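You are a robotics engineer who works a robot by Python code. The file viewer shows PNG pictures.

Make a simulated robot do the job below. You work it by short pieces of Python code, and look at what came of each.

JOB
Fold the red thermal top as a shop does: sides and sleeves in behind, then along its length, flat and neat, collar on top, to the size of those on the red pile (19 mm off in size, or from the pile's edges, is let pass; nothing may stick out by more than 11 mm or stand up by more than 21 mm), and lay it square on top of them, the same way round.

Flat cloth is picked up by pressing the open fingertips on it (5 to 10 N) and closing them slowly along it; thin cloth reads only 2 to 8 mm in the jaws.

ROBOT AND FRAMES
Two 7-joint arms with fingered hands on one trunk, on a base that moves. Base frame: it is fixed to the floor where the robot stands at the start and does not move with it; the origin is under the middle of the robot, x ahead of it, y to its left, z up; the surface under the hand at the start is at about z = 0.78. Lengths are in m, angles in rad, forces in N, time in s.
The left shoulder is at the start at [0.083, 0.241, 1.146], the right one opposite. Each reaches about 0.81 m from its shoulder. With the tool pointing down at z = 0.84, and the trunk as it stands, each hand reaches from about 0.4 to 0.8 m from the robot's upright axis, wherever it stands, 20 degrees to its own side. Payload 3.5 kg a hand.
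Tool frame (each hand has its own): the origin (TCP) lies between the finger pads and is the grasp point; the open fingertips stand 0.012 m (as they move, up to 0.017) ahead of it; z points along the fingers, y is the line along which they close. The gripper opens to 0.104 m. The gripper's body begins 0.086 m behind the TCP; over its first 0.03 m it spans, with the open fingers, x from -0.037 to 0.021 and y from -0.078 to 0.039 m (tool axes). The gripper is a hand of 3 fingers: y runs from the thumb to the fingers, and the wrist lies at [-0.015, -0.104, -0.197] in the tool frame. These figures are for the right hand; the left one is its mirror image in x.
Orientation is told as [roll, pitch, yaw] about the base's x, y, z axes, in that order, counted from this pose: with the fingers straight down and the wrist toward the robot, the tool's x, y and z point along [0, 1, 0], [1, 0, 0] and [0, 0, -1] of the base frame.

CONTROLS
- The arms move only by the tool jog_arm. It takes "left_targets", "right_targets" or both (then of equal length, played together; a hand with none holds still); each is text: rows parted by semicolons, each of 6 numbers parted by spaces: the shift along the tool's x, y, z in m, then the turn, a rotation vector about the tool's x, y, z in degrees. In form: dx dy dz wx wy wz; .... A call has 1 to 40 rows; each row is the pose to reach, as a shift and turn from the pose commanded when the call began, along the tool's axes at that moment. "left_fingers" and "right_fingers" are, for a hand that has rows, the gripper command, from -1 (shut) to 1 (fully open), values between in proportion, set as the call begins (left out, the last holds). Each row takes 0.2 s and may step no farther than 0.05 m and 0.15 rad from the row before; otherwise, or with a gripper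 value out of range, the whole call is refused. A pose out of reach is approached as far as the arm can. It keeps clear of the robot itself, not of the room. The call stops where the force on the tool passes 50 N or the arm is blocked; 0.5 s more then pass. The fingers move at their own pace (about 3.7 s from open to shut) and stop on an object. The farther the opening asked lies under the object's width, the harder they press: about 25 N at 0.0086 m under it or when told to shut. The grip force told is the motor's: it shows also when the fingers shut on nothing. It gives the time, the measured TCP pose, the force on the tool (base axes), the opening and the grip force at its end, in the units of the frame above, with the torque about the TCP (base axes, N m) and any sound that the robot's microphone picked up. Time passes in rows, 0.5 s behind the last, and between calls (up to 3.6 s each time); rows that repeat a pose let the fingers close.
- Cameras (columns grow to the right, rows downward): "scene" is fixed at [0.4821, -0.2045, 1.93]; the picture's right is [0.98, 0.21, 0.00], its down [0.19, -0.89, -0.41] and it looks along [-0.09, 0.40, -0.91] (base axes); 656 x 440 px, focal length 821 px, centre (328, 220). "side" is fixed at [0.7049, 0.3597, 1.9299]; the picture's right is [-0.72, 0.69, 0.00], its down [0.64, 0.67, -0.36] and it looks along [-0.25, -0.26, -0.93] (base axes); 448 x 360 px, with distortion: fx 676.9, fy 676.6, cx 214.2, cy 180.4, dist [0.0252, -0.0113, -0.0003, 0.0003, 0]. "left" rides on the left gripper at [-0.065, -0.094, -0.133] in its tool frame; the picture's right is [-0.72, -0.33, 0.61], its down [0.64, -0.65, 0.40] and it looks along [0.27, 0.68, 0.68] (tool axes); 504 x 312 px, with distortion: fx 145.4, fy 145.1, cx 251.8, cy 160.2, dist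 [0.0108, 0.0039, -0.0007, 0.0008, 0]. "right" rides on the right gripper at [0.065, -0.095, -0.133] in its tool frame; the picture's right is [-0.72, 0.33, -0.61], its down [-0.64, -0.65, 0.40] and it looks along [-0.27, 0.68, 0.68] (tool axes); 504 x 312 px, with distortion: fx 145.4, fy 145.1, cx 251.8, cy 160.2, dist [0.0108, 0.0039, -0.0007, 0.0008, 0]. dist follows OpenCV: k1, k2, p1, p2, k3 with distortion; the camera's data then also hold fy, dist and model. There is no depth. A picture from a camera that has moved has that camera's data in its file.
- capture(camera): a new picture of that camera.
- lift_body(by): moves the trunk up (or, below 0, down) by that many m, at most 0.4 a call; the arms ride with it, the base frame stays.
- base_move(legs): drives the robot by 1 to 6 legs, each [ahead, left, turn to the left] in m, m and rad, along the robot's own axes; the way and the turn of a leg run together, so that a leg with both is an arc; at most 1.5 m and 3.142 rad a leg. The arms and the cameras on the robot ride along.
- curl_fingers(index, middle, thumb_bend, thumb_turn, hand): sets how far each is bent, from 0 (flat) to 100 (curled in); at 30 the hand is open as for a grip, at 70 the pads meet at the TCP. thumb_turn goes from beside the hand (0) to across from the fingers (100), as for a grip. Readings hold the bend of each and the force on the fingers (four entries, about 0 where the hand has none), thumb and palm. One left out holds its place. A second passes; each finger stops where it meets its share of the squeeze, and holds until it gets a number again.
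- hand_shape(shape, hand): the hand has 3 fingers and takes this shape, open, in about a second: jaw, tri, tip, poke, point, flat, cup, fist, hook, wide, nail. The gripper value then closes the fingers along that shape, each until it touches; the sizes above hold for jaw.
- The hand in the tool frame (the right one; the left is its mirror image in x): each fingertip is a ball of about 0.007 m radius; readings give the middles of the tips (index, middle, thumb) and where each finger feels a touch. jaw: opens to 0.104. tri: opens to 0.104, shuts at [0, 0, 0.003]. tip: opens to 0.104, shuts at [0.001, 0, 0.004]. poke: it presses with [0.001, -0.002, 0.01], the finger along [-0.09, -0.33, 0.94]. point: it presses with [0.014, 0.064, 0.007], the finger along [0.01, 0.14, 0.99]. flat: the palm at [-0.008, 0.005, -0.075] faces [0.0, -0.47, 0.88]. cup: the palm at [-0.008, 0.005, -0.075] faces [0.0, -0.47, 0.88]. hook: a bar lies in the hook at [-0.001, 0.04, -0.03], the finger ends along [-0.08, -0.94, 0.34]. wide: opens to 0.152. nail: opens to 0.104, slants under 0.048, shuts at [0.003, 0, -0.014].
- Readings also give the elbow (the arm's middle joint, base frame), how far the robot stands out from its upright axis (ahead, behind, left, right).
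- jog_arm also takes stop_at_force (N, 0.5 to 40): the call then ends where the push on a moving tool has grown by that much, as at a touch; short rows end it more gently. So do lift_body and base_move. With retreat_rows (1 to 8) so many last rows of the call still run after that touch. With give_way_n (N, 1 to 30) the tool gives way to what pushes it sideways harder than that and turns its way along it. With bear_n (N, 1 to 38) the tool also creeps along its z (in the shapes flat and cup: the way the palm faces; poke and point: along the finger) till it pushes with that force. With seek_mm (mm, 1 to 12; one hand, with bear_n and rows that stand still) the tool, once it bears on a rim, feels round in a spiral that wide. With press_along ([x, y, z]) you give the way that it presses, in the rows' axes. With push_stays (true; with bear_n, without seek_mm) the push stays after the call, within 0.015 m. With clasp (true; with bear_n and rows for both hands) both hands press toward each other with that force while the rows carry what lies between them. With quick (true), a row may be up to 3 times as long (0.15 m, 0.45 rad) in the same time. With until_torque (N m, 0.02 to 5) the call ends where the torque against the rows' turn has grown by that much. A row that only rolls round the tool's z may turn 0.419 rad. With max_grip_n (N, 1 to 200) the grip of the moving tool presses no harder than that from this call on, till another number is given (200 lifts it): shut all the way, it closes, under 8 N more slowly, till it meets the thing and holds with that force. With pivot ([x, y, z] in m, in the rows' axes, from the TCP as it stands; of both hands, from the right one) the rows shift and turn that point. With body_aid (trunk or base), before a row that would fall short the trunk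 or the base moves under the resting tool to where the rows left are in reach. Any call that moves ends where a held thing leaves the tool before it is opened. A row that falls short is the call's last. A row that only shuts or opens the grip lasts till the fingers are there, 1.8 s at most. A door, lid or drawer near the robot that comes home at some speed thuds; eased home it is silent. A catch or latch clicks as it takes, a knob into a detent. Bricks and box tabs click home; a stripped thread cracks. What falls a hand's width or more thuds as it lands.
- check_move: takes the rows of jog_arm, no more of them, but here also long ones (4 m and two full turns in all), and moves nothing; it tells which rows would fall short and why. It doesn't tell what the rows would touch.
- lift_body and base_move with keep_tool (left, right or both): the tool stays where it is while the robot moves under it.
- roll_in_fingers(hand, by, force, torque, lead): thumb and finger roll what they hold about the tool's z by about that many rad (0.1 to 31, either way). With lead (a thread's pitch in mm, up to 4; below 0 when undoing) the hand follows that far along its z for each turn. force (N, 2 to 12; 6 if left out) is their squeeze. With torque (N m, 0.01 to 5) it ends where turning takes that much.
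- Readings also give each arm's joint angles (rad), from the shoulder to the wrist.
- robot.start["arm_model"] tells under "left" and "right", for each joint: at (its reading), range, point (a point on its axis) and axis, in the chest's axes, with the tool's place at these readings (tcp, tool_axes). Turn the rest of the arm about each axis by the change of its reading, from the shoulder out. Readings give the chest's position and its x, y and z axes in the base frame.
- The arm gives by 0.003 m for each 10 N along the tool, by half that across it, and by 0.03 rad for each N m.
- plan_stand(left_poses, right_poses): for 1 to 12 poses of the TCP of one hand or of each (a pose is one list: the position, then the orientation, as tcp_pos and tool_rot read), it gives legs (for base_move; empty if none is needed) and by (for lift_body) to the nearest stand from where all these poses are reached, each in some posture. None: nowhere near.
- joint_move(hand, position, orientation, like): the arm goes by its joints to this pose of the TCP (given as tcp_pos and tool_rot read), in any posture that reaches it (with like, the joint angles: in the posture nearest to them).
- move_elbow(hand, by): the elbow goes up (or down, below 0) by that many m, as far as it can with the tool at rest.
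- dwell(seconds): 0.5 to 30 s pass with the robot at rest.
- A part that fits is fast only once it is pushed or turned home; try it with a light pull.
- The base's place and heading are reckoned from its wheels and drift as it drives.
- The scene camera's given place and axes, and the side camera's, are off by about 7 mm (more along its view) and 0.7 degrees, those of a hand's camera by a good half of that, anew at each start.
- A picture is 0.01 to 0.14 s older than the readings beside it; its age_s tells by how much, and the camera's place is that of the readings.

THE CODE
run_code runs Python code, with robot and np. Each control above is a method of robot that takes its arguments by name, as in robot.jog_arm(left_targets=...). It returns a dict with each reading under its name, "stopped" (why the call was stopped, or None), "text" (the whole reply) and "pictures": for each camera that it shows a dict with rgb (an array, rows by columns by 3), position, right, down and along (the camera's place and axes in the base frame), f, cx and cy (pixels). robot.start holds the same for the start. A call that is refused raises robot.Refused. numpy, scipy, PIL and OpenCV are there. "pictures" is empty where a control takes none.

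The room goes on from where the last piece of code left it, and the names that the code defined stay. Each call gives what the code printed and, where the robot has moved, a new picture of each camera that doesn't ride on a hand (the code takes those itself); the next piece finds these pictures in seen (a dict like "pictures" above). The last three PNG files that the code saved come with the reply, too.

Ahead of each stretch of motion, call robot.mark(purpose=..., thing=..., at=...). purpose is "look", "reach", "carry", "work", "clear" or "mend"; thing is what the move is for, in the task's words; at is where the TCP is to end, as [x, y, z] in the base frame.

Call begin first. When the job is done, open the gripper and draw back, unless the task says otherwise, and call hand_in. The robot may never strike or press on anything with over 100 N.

Request:
begin()

```text
The code runs in /workdir/runs/start0.
time: 0.0
left_tcp_pos: [0.4097, 0.314, 1.0326]
left_tool_rot: [0.002, 0.0, -0.002]
left_wrist_force: [0.0, 0.0, 0.0]
left_ft_torque: [0.0, 0.0, 0.0]
left_grip_width: 0.1038
left_grip_force: 0.1
left_shape: jaw
left_bend: [30.0, 30.0, 30.0, 97.0]
left_finger forces: [0.0, 0.1, 0.0, 0.1, 0.0, 0.0]
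left_fingertips: [[-0.0055, 0.0579, 0.0034], [0.0112, 0.0594, 0.0046], [-0.0002, -0.059, 0.0022]]
left_joint angles: [0.798, 1.079, -0.051, 2.443, 1.185, -1.894, 0.815]
left_elbow: [0.19, 0.506, 1.046]
right_tcp_pos: [0.5085, 0.0, 1.1027]
right_tool_rot: [0.0, 0.002, -0.002]
right_wrist_force: [0.0, 0.0, 0.0]
right_ft_torque: [0.0, 0.0, 0.0]
right_grip_width: 0.1035
right_grip_force: 0.1
right_shape: jaw
right_bend: [30.0, 30.0, 30.0, 97.0]
right_finger forces: [0.1, 0.0, 0.0, 0.0, 0.0, 0.0]
right_fingertips: [[0.0063, 0.0578, 0.0033], [-0.0112, 0.0589, 0.004], [0.0003, -0.0592, 0.0015]]
right_joint angles: [2.068, 0.246, -1.422, 1.724, 1.269, -1.681, 1.438]
right_elbow: [0.366, -0.287, 1.244]
trunk travel left (down, up): [-0.244, 0.511]
robot x, y, heading: [0.0007, -0.0032, 0.002]
stands out: [0.58, 0.24, 0.58, 0.34]
chest position: [0.0638, -0.0, 1.1496]
chest axes: [[0.9842, 0.0, -0.177], [0.0, 1.0, 0.0], [0.177, 0.0, 0.9842]]
at 0 s; pictures: scene, side
```

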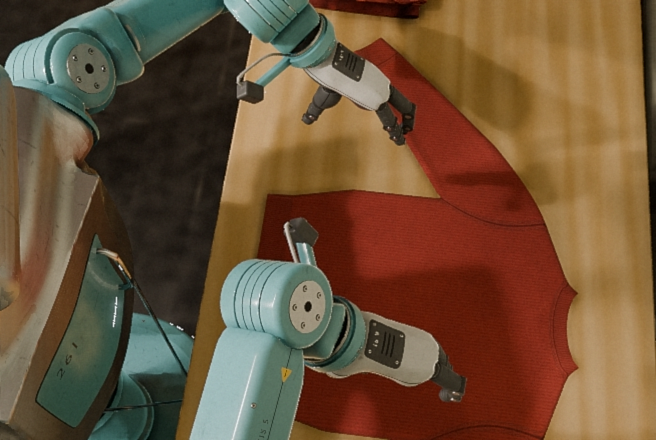

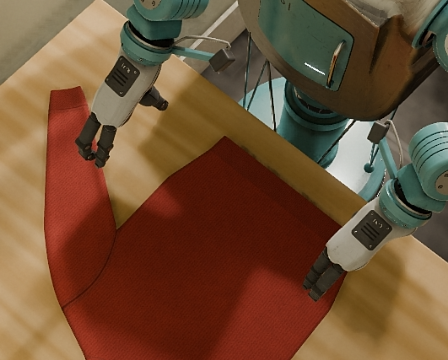

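```python
import numpy as np, cv2
from PIL import Image
print(robot.start.keys())
P={}
for c in ['scene','side','left','right']:
    r=robot.capture(camera=c)
    p=r['pictures'][c]; P[c]=p
    print(c,{k:v for k,v in p.items() if k!='rgb'})
def save(p,name,s=2):
    im=p['rgb'] if isinstance(p,dict) else p
    Image.fromarray(cv2.resize(im,None,fx=s,fy=s,interpolation=cv2.INTER_CUBIC)).save(name)
save(P['left'],'l.png',3);save(P['right'],'r.png',3);save(P['scene'],'s.png',2)
print(robot.start['arm_model'])
```

```text
dict_keys(['stopped', 'text', 'time', 'left_tcp_pos', 'left_tool_rot', 'left_wrist_force', 'left_ft_torque', 'left_grip_width', 'left_grip_force', 'left_shape', 'left_bend', 'left_finger forces', 'left_fingertips', 'left_joint angles', 'left_elbow', 'right_tcp_pos', 'right_tool_rot', 'right_wrist_force', 'right_ft_torque', 'right_grip_width', 'right_grip_force', 'right_shape', 'right_bend', 'right_finger forces', 'right_fingertips', 'right_joint angles', 'right_elbow', 'trunk travel left (down, up)', 'robot x, y, heading', 'stands out', 'chest position', 'chest axes', 'pictures', 'arm_model'])
scene {'position': array([ 0.4821, -0.2045,  1.93  ]), 'right': array([0.9774, 0.2116, 0.    ]), 'down': array([ 0.1932, -0.8923, -0.4081]), 'along': array([-0.0864,  0.3989, -0.9129]), 'f': 821.1, 'cx': 328.0, 'cy': 220.0, 'age_s': 0.1}
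side {'position': array([0.7049, 0.3597, 1.9299]), 'right': array([-0.723 ,  0.6909,  0.    ]), 'down': array([ 0.6443,  0.6742, -0.361 ]), 'along': array([-0.2494, -0.261 , -0.9326]), 'f': 676.9, 'cx': 214.2, 'cy': 180.4, 'fy': 676.6, 'dist': array([ 0.0252, -0.0113, -0.0003,  0.0003,  0.    ]), 'model': 'radial', 'age_s': 0.111}
left {'position': array([0.3148, 0.2494, 1.165 ]), 'right': array([-0.328, -0.718, -0.614]), 'down': array([-0.6532,  0.6419, -0.4015]), 'along': array([ 0.6824,  0.2694, -0.6795]), 'f': 145.4, 'cx': 251.8, 'cy': 160.2, 'fy': 145.1, 'dist': array([ 0.0108,  0.0039, -0.0007,  0.0008,  0.    ]), 'model': 'radial', 'age_s': 0.106}
right {'position': array([0.4144, 0.065 , 1.236 ]), 'right': array([ 0.3274, -0.7202,  0.6117]), 'down': array([-0.6543, -0.6399, -0.403 ]), 'along': array([ 0.6816, -0.2683, -0.6807]), 'f': 145.4, 'cx': 251.8, 'cy': 160.2, 'fy': 145.1, 'dist': array([ 0.0108,  0.0039, -0.0007,  0.0008,  0.    ]), 'model': 'radial', 'age_s': 0.121}
{'left': {'at': [0.79814, 1.07914, -0.05114, 2.44416, 1.18473, -1.89333, 0.81489], 'range': [[-1.15192, 2.96706], [-0.40143, 2.56563], [-2.56563, 2.56563], [0.03491, 2.51327], [-2.86234, 2.86234], [-2.00713, 2.00713], [-3.00197, 3.00197]], 'point': [[0.02, 0.1735, 0.0], [0.02, 0.2405, 0.0], [0.0506, 0.3203, -0.0298], [0.1429, 0.5057, -0.0797], [0.1839, 0.4599, -0.0091], [0.2235, 0.329, 0.1218], [0.2638, 0.329, 0.0844]], 'axis': [[0.0, -1.0, 0.0], [0.698, 0.0, 0.7161], [-0.3381, -0.8815, 0.3295], [0.5947, -0.4715, -0.6511], [-0.2093, 0.6912, -0.6917], [-0.4952, -0.6849, -0.5345], [-0.7334, -0.0003, 0.6798]], 'slides': [False, False, False, False, False, False, False], 'tcp': [0.3611, 0.314, -0.0539], 'tool_axes': [[0.0007, 1.0, 0.0012], [0.9843, -0.0009, 0.1766], [0.1766, 0.0011, -0.9843]]}, 'right':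 {'at': [2.06839, 0.24696, -1.42262, 1.72526, 1.26816, -1.68075, 1.43902], 'range': [[-1.15192, 2.96706], [-0.40143, 2.56563], [-2.56563, 2.56563], [0.03491, 2.51327], [-2.86234, 2.86234], [-2.00713, 2.00713], [-3.00197, 3.00197]], 'point': [[0.02, -0.1735, 0.0], [0.02, -0.2405, 0.0], [0.0971, -0.2626, 0.0419], [0.2811, -0.2867, 0.1466], [0.3067, -0.2016, 0.1761], [0.3084, -0.0151, 0.2084], [0.3488, -0.0151, 0.171]], 'axis': [[0.0, -1.0, 0.0], [0.4773, 0.0, -0.8787], [0.8521, -0.2444, 0.4628], [-0.5038, -0.1431, 0.8519], [0.0092, 0.9852, 0.1709], [0.6744, -0.1323, 0.7264], [0.7328, -0.0002, -0.6804]], 'slides': [False, False, False, False, False, False, False], 'tcp': [0.4459, 0.0, 0.0326], 'tool_axes': [[0.0008, 1.0, 0.0006], [0.9844, -0.0009, 0.1757], [0.1757, 0.0004, -0.9844]]}}
at 0 s; pictures: l.png, r.png, s.png
```

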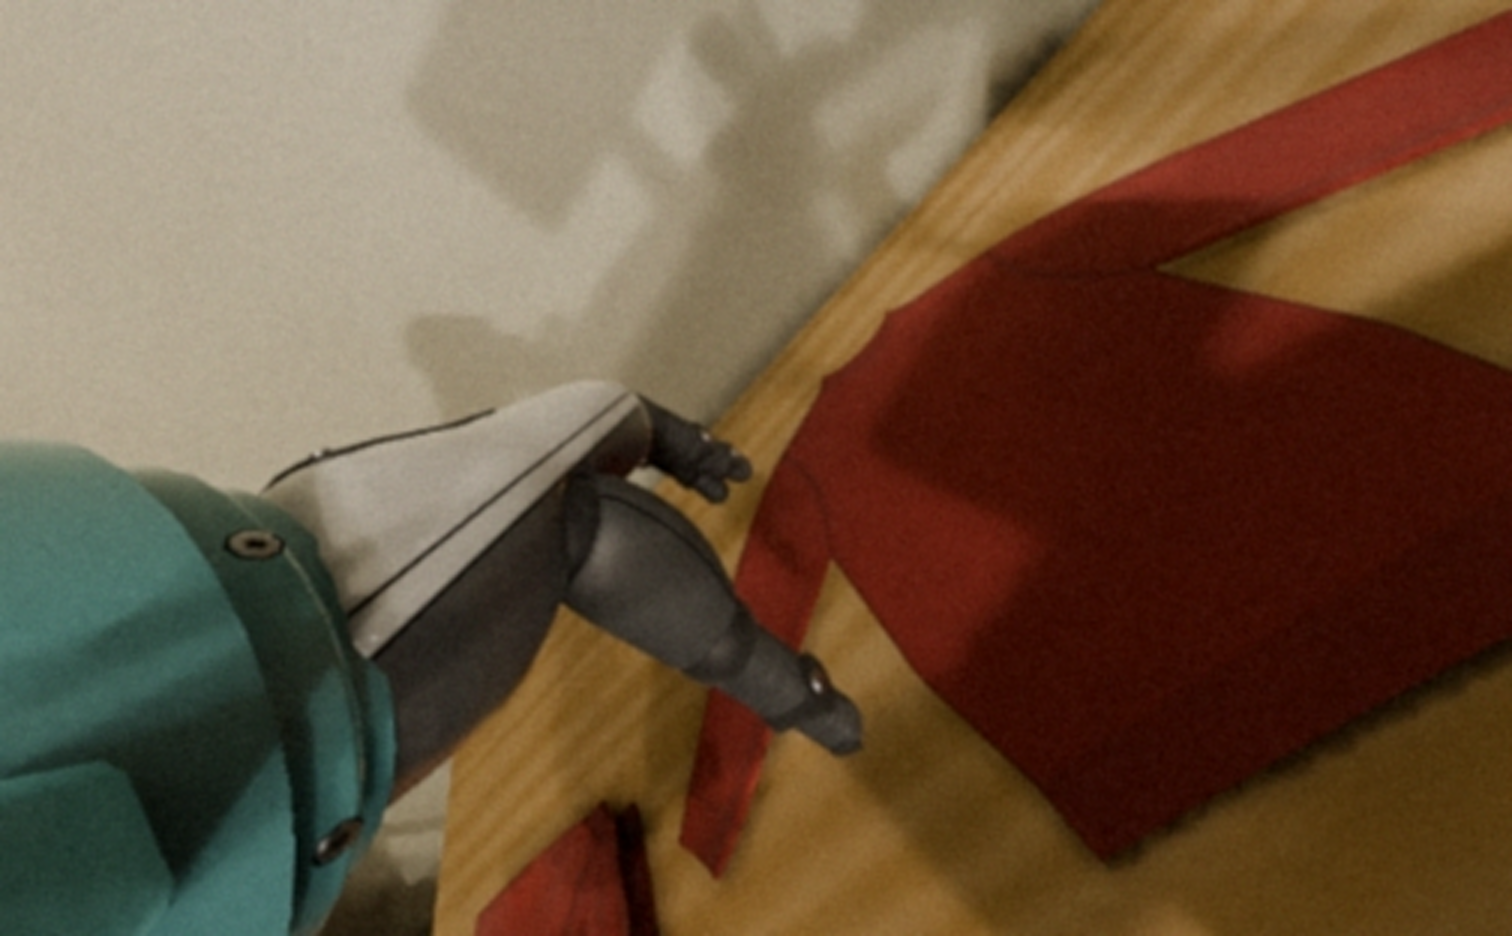

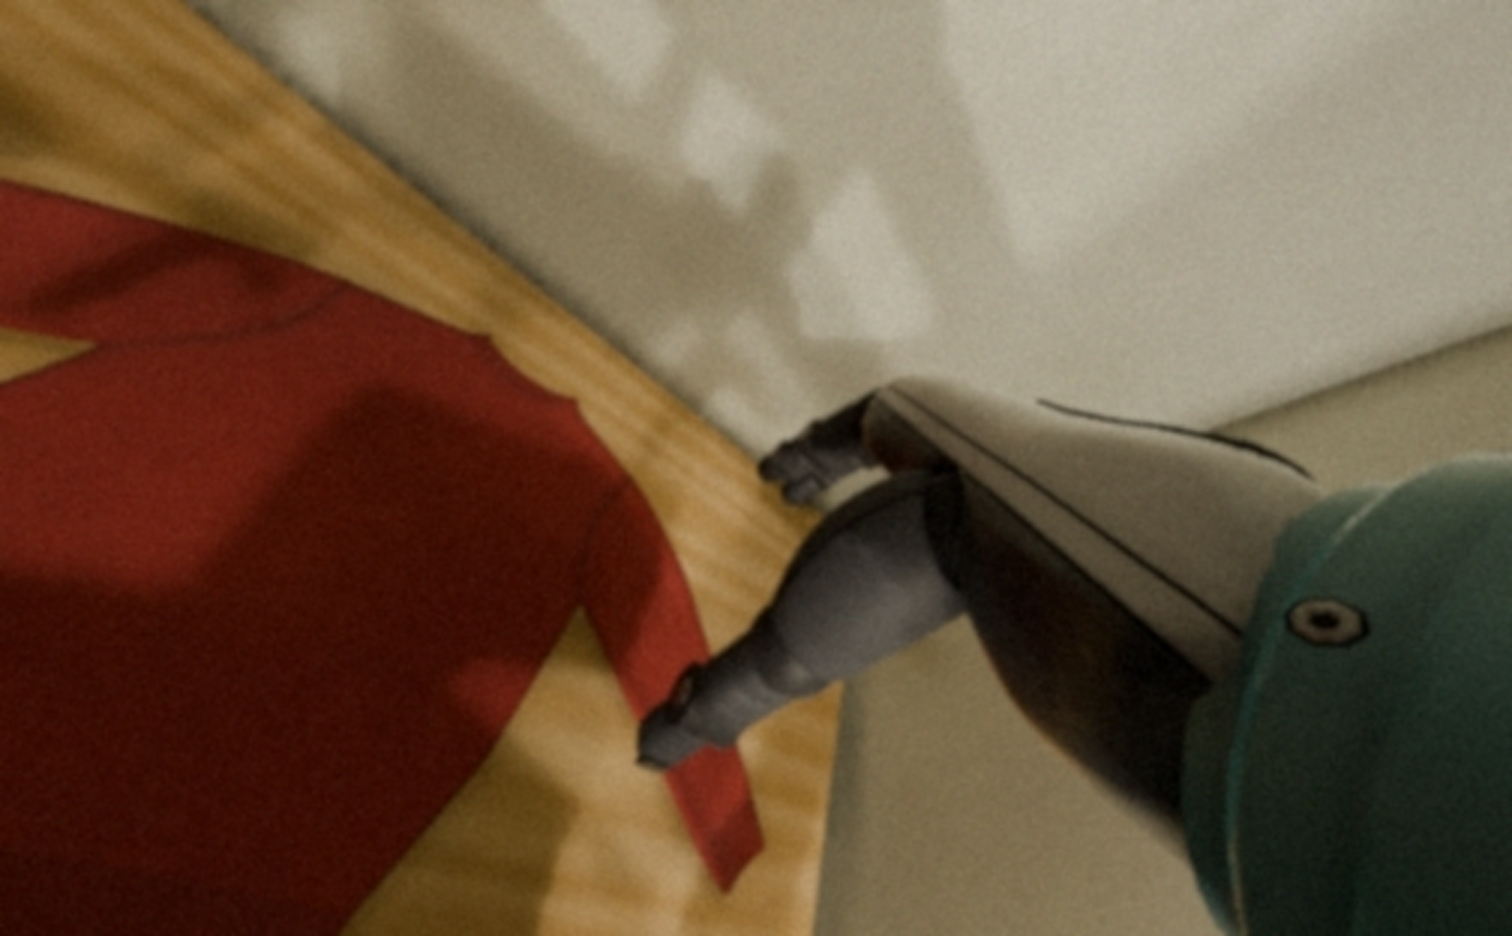

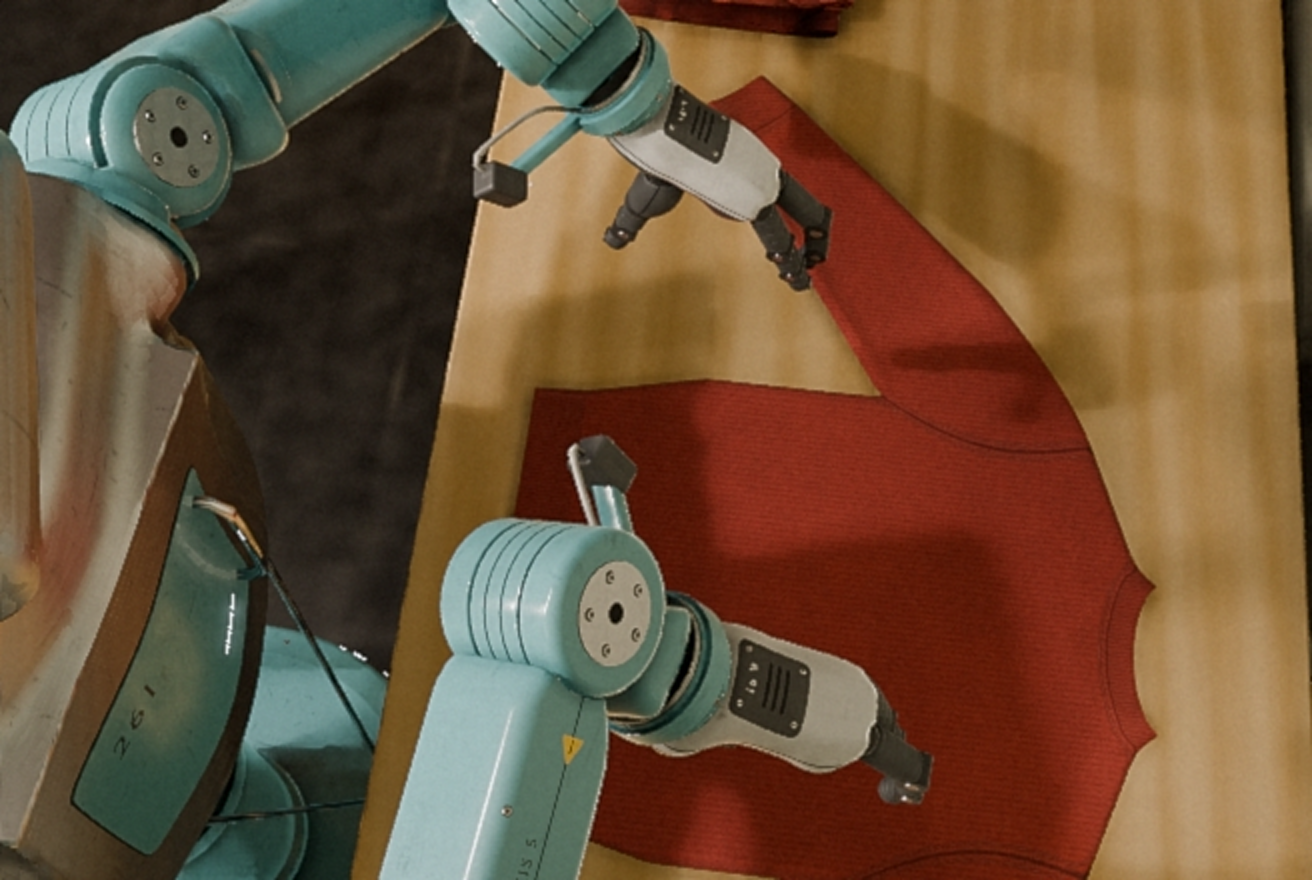

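```python
def proj(p,X):
    X=np.asarray(X,float); d=X-p['position']
    x=d@p['right'];y=d@p['down'];z=d@p['along']
    z=np.where(z<1e-3,np.nan,z)
    a=x/z;b=y/z
    if 'dist' in p:
        k1,k2,p1,p2,k3=p['dist']; r2=a*a+b*b
        rad=1+k1*r2+k2*r2**2+k3*r2**3
        a,b=a*rad+2*p1*a*b+p2*(r2+2*a*a), b*rad+p1*(r2+2*b*b)+2*p2*a*b
    return np.stack([p['cx']+p['f']*a,p['cy']+p.get('fy',p['f'])*b],-1)
def ray(p,u,v):
    K=np.array([[p['f'],0,p['cx']],[0,p.get('fy',p['f']),p['cy']],[0,0,1.]])
    ab=cv2.undistortPoints(np.array([[[u,v]]],float),K,np.array(p.get('dist',np.zeros(5)),float))[0,0]
    d=ab[0]*p['right']+ab[1]*p['down']+p['along']; return d/np.linalg.norm(d)
def back(p,u,v,z=0.78):
    d=ray(p,u,v); return p['position']+d*(z-p['position'][2])/d[2]
def ortho(p,z=0.78,xr=(0.1,1.0),yr=(-0.75,1.0),res=0.0013,grid=0.1,gain=1.0):
    # picture: up = +x, left = +y
    xs=np.arange(xr[1],xr[0],-res); ys=np.arange(yr[1],yr[0],-res)
    Y,X=np.meshgrid(ys,xs)
    uv=proj(p,np.stack([X,Y,np.full_like(X,z)],-1)); uv=np.nan_to_num(uv,nan=-100).astype(np.float32)
    im=cv2.remap(p['rgb'],uv[...,0],uv[...,1],cv2.INTER_CUBIC)
    if gain!=1: im=(255*(im/255.)**(1/gain)).astype(np.uint8)
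    im=np.ascontiguousarray(im)
    if grid:
        ov=im.copy()
        for x in np.arange(np.ceil(xr[0]/grid)*grid,xr[1],grid):
            r=int(round((xr[1]-x)/res)); cv2.line(ov,(0,r),(im.shape[1],r),(255,255,255),1); cv2.putText(im,f'{x:.2f}',(2,r-2),0,0.4,(0,255,255),1);cv2.putText(ov,f'{x:.2f}',(2,r-2),0,0.4,(0,255,255),1)
        for y in np.arange(np.ceil(yr[0]/grid)*grid,yr[1],grid):
            c=int(round((yr[1]-y)/res)); cv2.line(ov,(c,0),(c,im.shape[0]),(255,255,255),1); cv2.putText(im,f'{y:.2f}',(c+2,12),0,0.4,(0,255,255),1);cv2.putText(ov,f'{y:.2f}',(c+2,12),0,0.4,(0,255,255),1)
        im=cv2.addWeighted(im,0.7,ov,0.3,0)
    return im
def sv(im,name): Image.fromarray(im).save(name)
sv(np.vstack([ortho(P['scene']),ortho(P['side'])]),'a.png')
sv(np.vstack([ortho(P['left'],gain=1.4),ortho(P['right'],gain=1.4)]),'b.png')
```

```text
at 0 s; pictures: a.png, b.png
```

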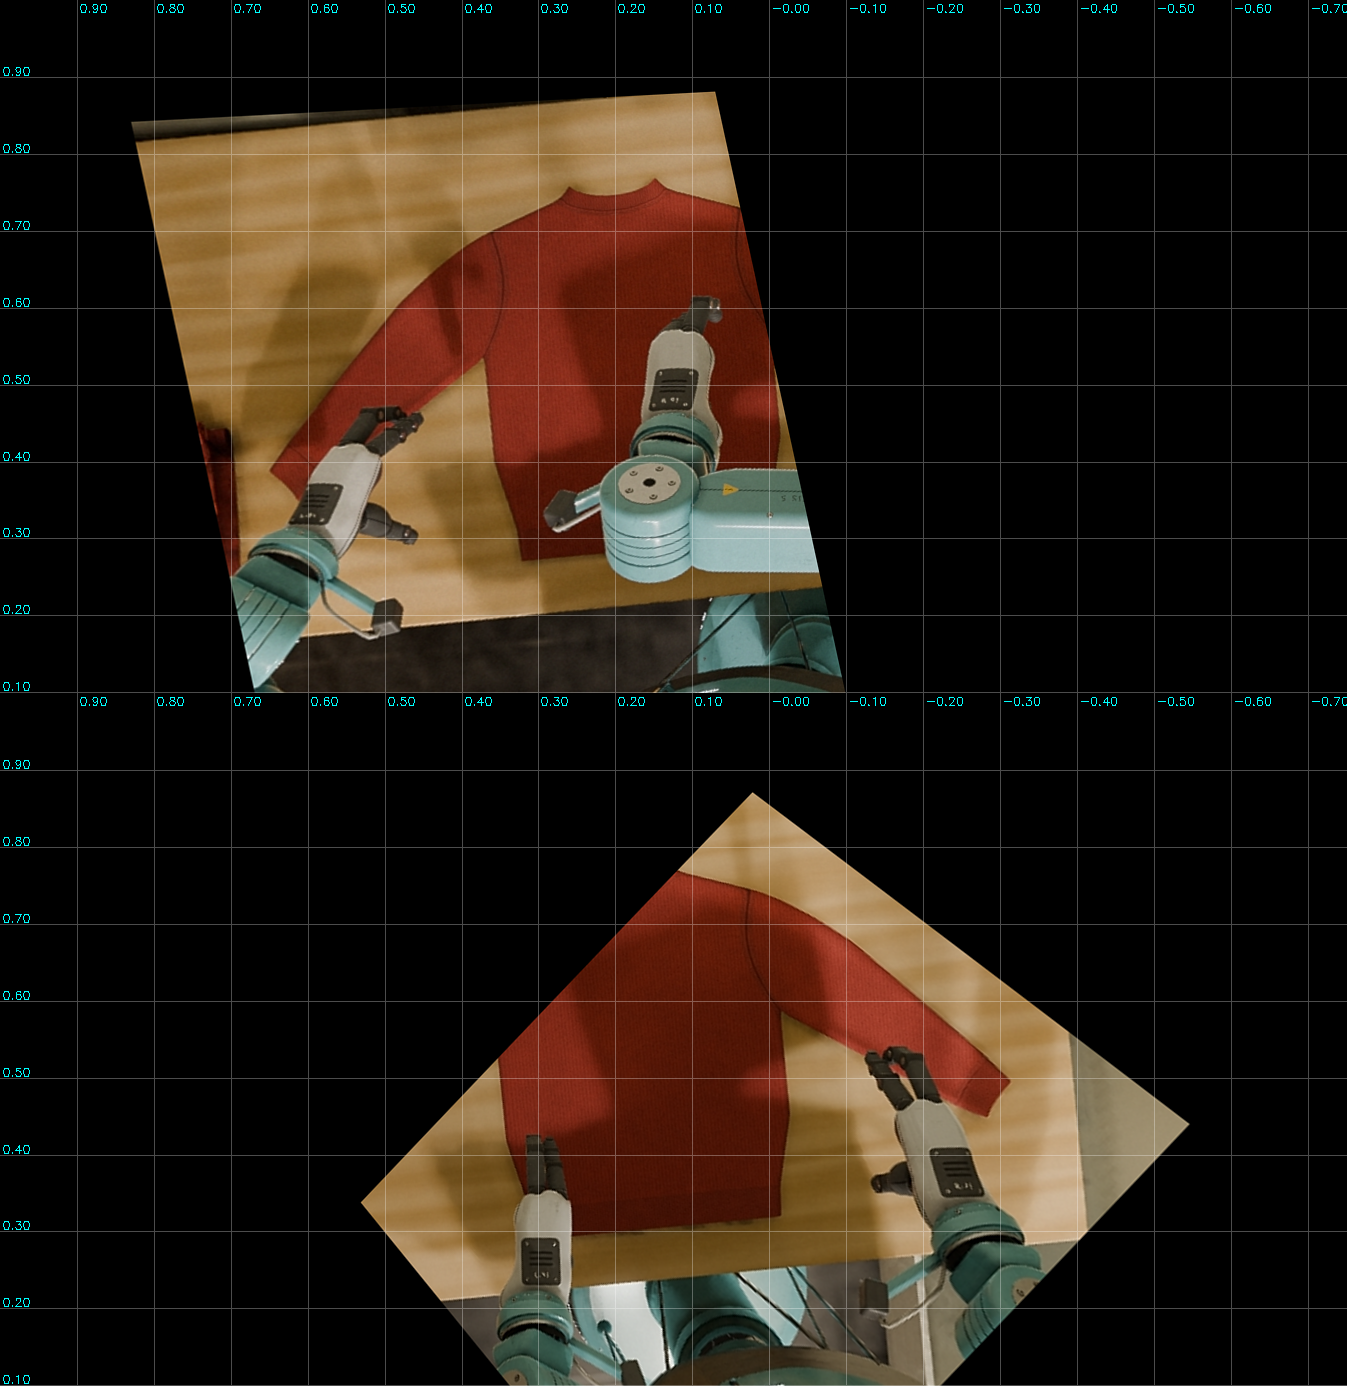

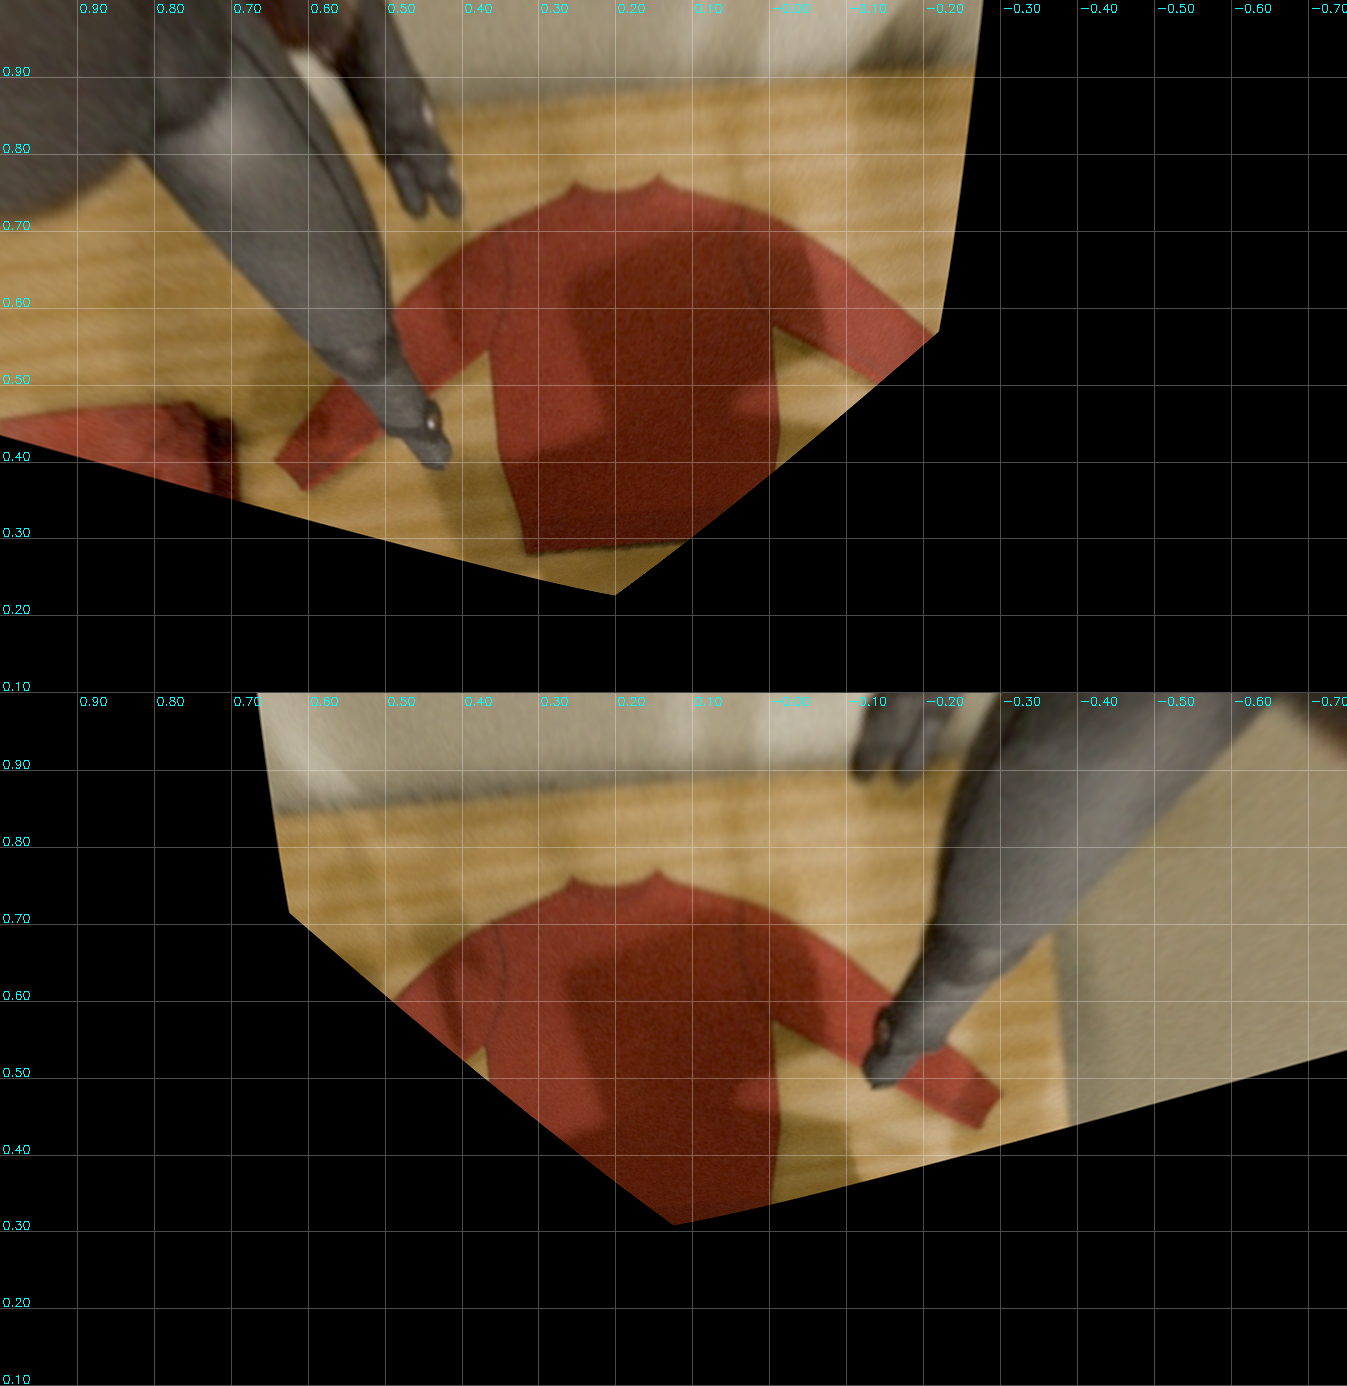

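```python
def avgcap(c,n=8):
    ims=[];
    for i in range(n):
        p=robot.capture(camera=c)['pictures'][c]; ims.append(p['rgb'].astype(float))
    p=dict(p); p['rgb']=np.clip(np.mean(ims,0),0,255).astype(np.uint8); return p
P0={c:avgcap(c) for c in ['scene','side','left','right']}
def crop(p,x0,y0,x1,y1,s,gain=1.3):
    im=p['rgb'][y0:y1,x0:x1]; im=(255*(im/255.)**(1/gain)).astype(np.uint8)
    return cv2.resize(im,None,fx=s,fy=s,interpolation=cv2.INTER_CUBIC)
sv(crop(P0['scene'],480,240,620,420,6),'a.png')
sv(crop(P0['scene'],290,0,450,90,8),'b.png')
sv(crop(P0['left'],140,250,260,312,10),'c.png')
print(robot.capture(camera='left')['text'])
```

```text
taken
at 0 s; pictures: a.png, b.png, c.png
```

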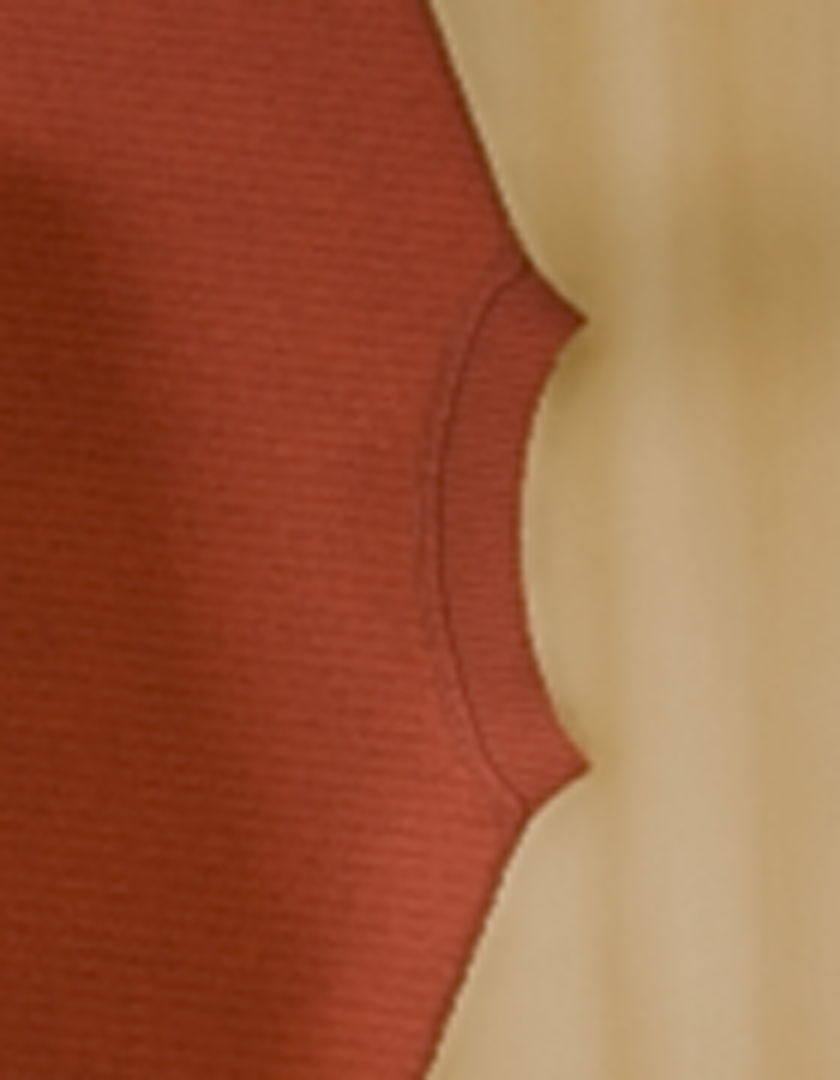

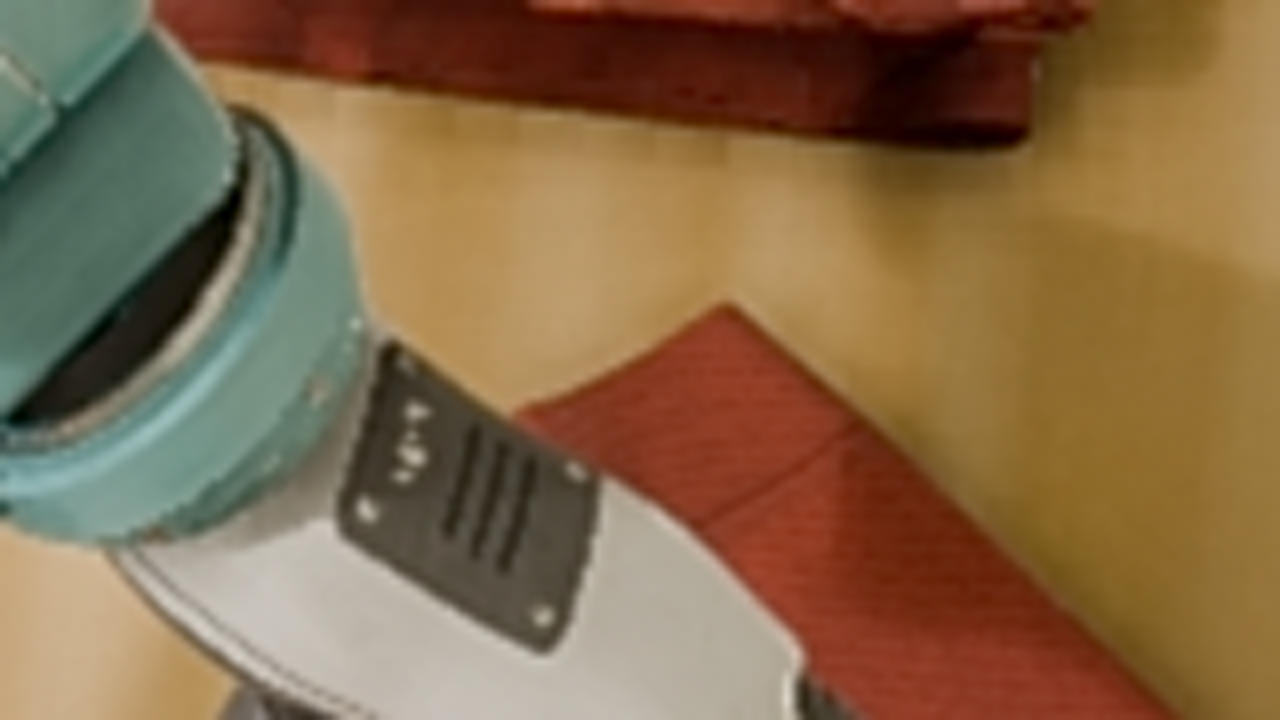

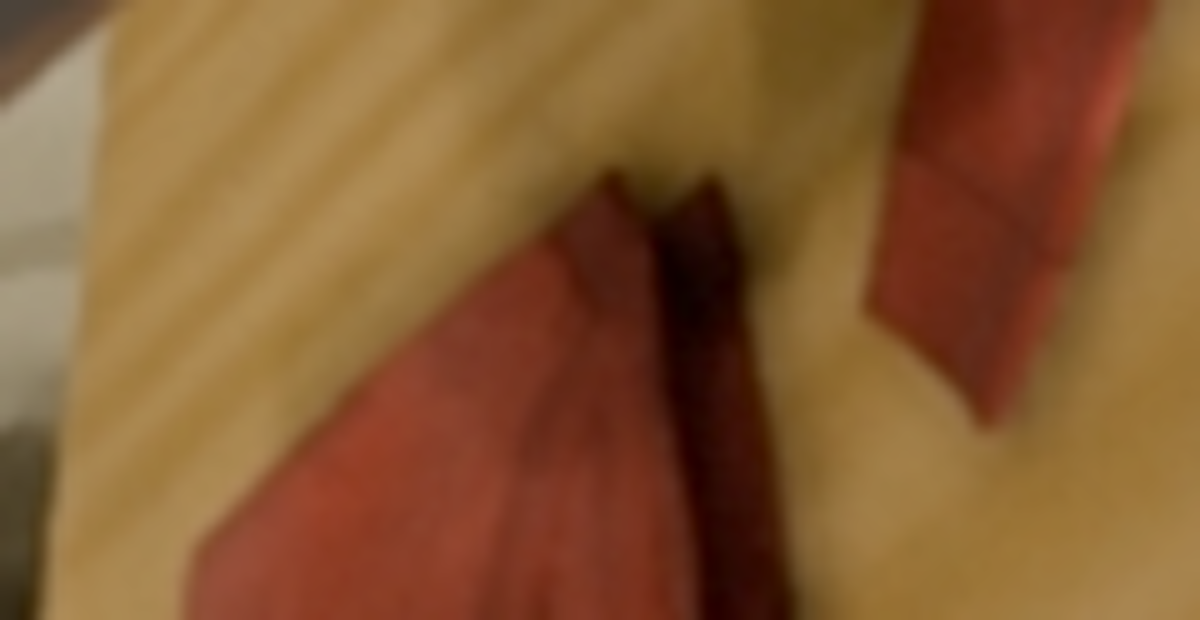

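```python
from scipy.spatial.transform import Rotation as Rot, Slerp
from scipy.optimize import least_squares
R0=np.array([[0,1,0],[1,0,0],[0,0,-1.]]).T
def RR(rpy): return Rot.from_euler('xyz',rpy).as_matrix()@R0
def rpy_of(R): return Rot.from_matrix(R@R0.T).as_euler('xyz')
def Rz(a): return Rot.from_euler('z',a).as_matrix()
AM=robot.start['arm_model']
def fk(hand,q,all=False):
    m=AM[hand]; R=np.eye(3); t=np.zeros(3); pts=[]
    for i in range(7):
        a=np.array(m['axis'][i]); a/=np.linalg.norm(a); p=np.array(m['point'][i])
        pts.append(R@p+t)
        Ri=Rot.from_rotvec(a*(q[i]-m['at'][i])).as_matrix()
        t=R@(p-Ri@p)+t; R=R@Ri
    T=R@np.array(m['tcp'])+t; A=R@np.array(m['tool_axes']).T
    return (T,A,pts) if all else (T,A)
S=robot.start
Cp=np.array(S['chest position']);Ca=np.array(S['chest axes']).T
for h in ['left','right']:
    T,A=fk(h,S[h+'_joint angles']); print(Cp+Ca@T, rpy_of(Ca@A))
# landmarks in all the views
lm={
 'scene':{'colL':(577.6,293.3),'colR':(578.3,368),'pitL':(440.7,198),'hemL':(267.3,194.2),'cufLo':(381,37.6),'shL':(544,224.5)},
}
for k,(u,v) in lm['scene'].items(): print(k,back(P0['scene'],u,v).round(4))
import inspect
print([m for m in dir(robot) if not m.startswith('_')])
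```

```text
[0.40968871 0.31422431 1.03253398] [0.00061526 0.00162093 0.00014444]
[5.08277275e-01 3.05138545e-04 1.10272164e+00] [ 0.00034968  0.00259522 -0.00015801]
colL [0.7582 0.2601 0.78  ]
colR [0.7693 0.1482 0.78  ]
pitL [0.5364 0.3716 0.78  ]
hemL [0.2716 0.321  0.78  ]
cufLo [0.3895 0.6497 0.78  ]
shL [0.698  0.3606 0.78  ]
['Refused', 'start']
at 0 s; pictures: none, as the robot has not moved
```

```python
def gridcrop(p,x0,y0,x1,y1,s,gain=1.3,step=20):
    im=crop(p,x0,y0,x1,y1,s,gain).copy()
    for x in range(int(np.ceil(x0/step))*step,x1,step):
        c=int((x-x0+0.5)*s); cv2.line(im,(c,0),(c,6),(0,255,255),1); cv2.putText(im,str(x),(c+2,16),0,0.4,(0,255,255),1)
    for y in range(int(np.ceil(y0/step))*step,y1,step):
        c=int((y-y0+0.5)*s); cv2.line(im,(0,c),(6,c),(0,255,255),1); cv2.putText(im,str(y),(8,c+4),0,0.4,(0,255,255),1)
    return im
def tips(r,h):
    return np.array(r[h+'_tcp_pos'])+np.array(r[h+'_fingertips'])@RR(r[h+'_tool_rot']).T
def marks(p,X,x0,y0,x1,y1,s,gain=1.3):
    im=gridcrop(p,x0,y0,x1,y1,s,gain)
    for uv in proj(p,X):
        if np.isnan(uv).any(): continue
        cv2.circle(im,(int((uv[0]-x0+.5)*s),int((uv[1]-y0+.5)*s)),3,(0,255,0),-1)
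    return im
TT=np.vstack([tips(S,'left'),tips(S,'right')])
sv(marks(P0['side'],TT,0,0,448,360,3),'a.png')
sv(marks(P0['scene'],TT,200,0,656,440,3),'b.png')
sv(np.hstack([marks(P0['left'],TT[:3],200,110,320,280,6),marks(P0['right'],TT[3:],184,110,304,280,6)]),'c.png')
```

```text
at 0 s; pictures: a.png, b.png, c.png
```

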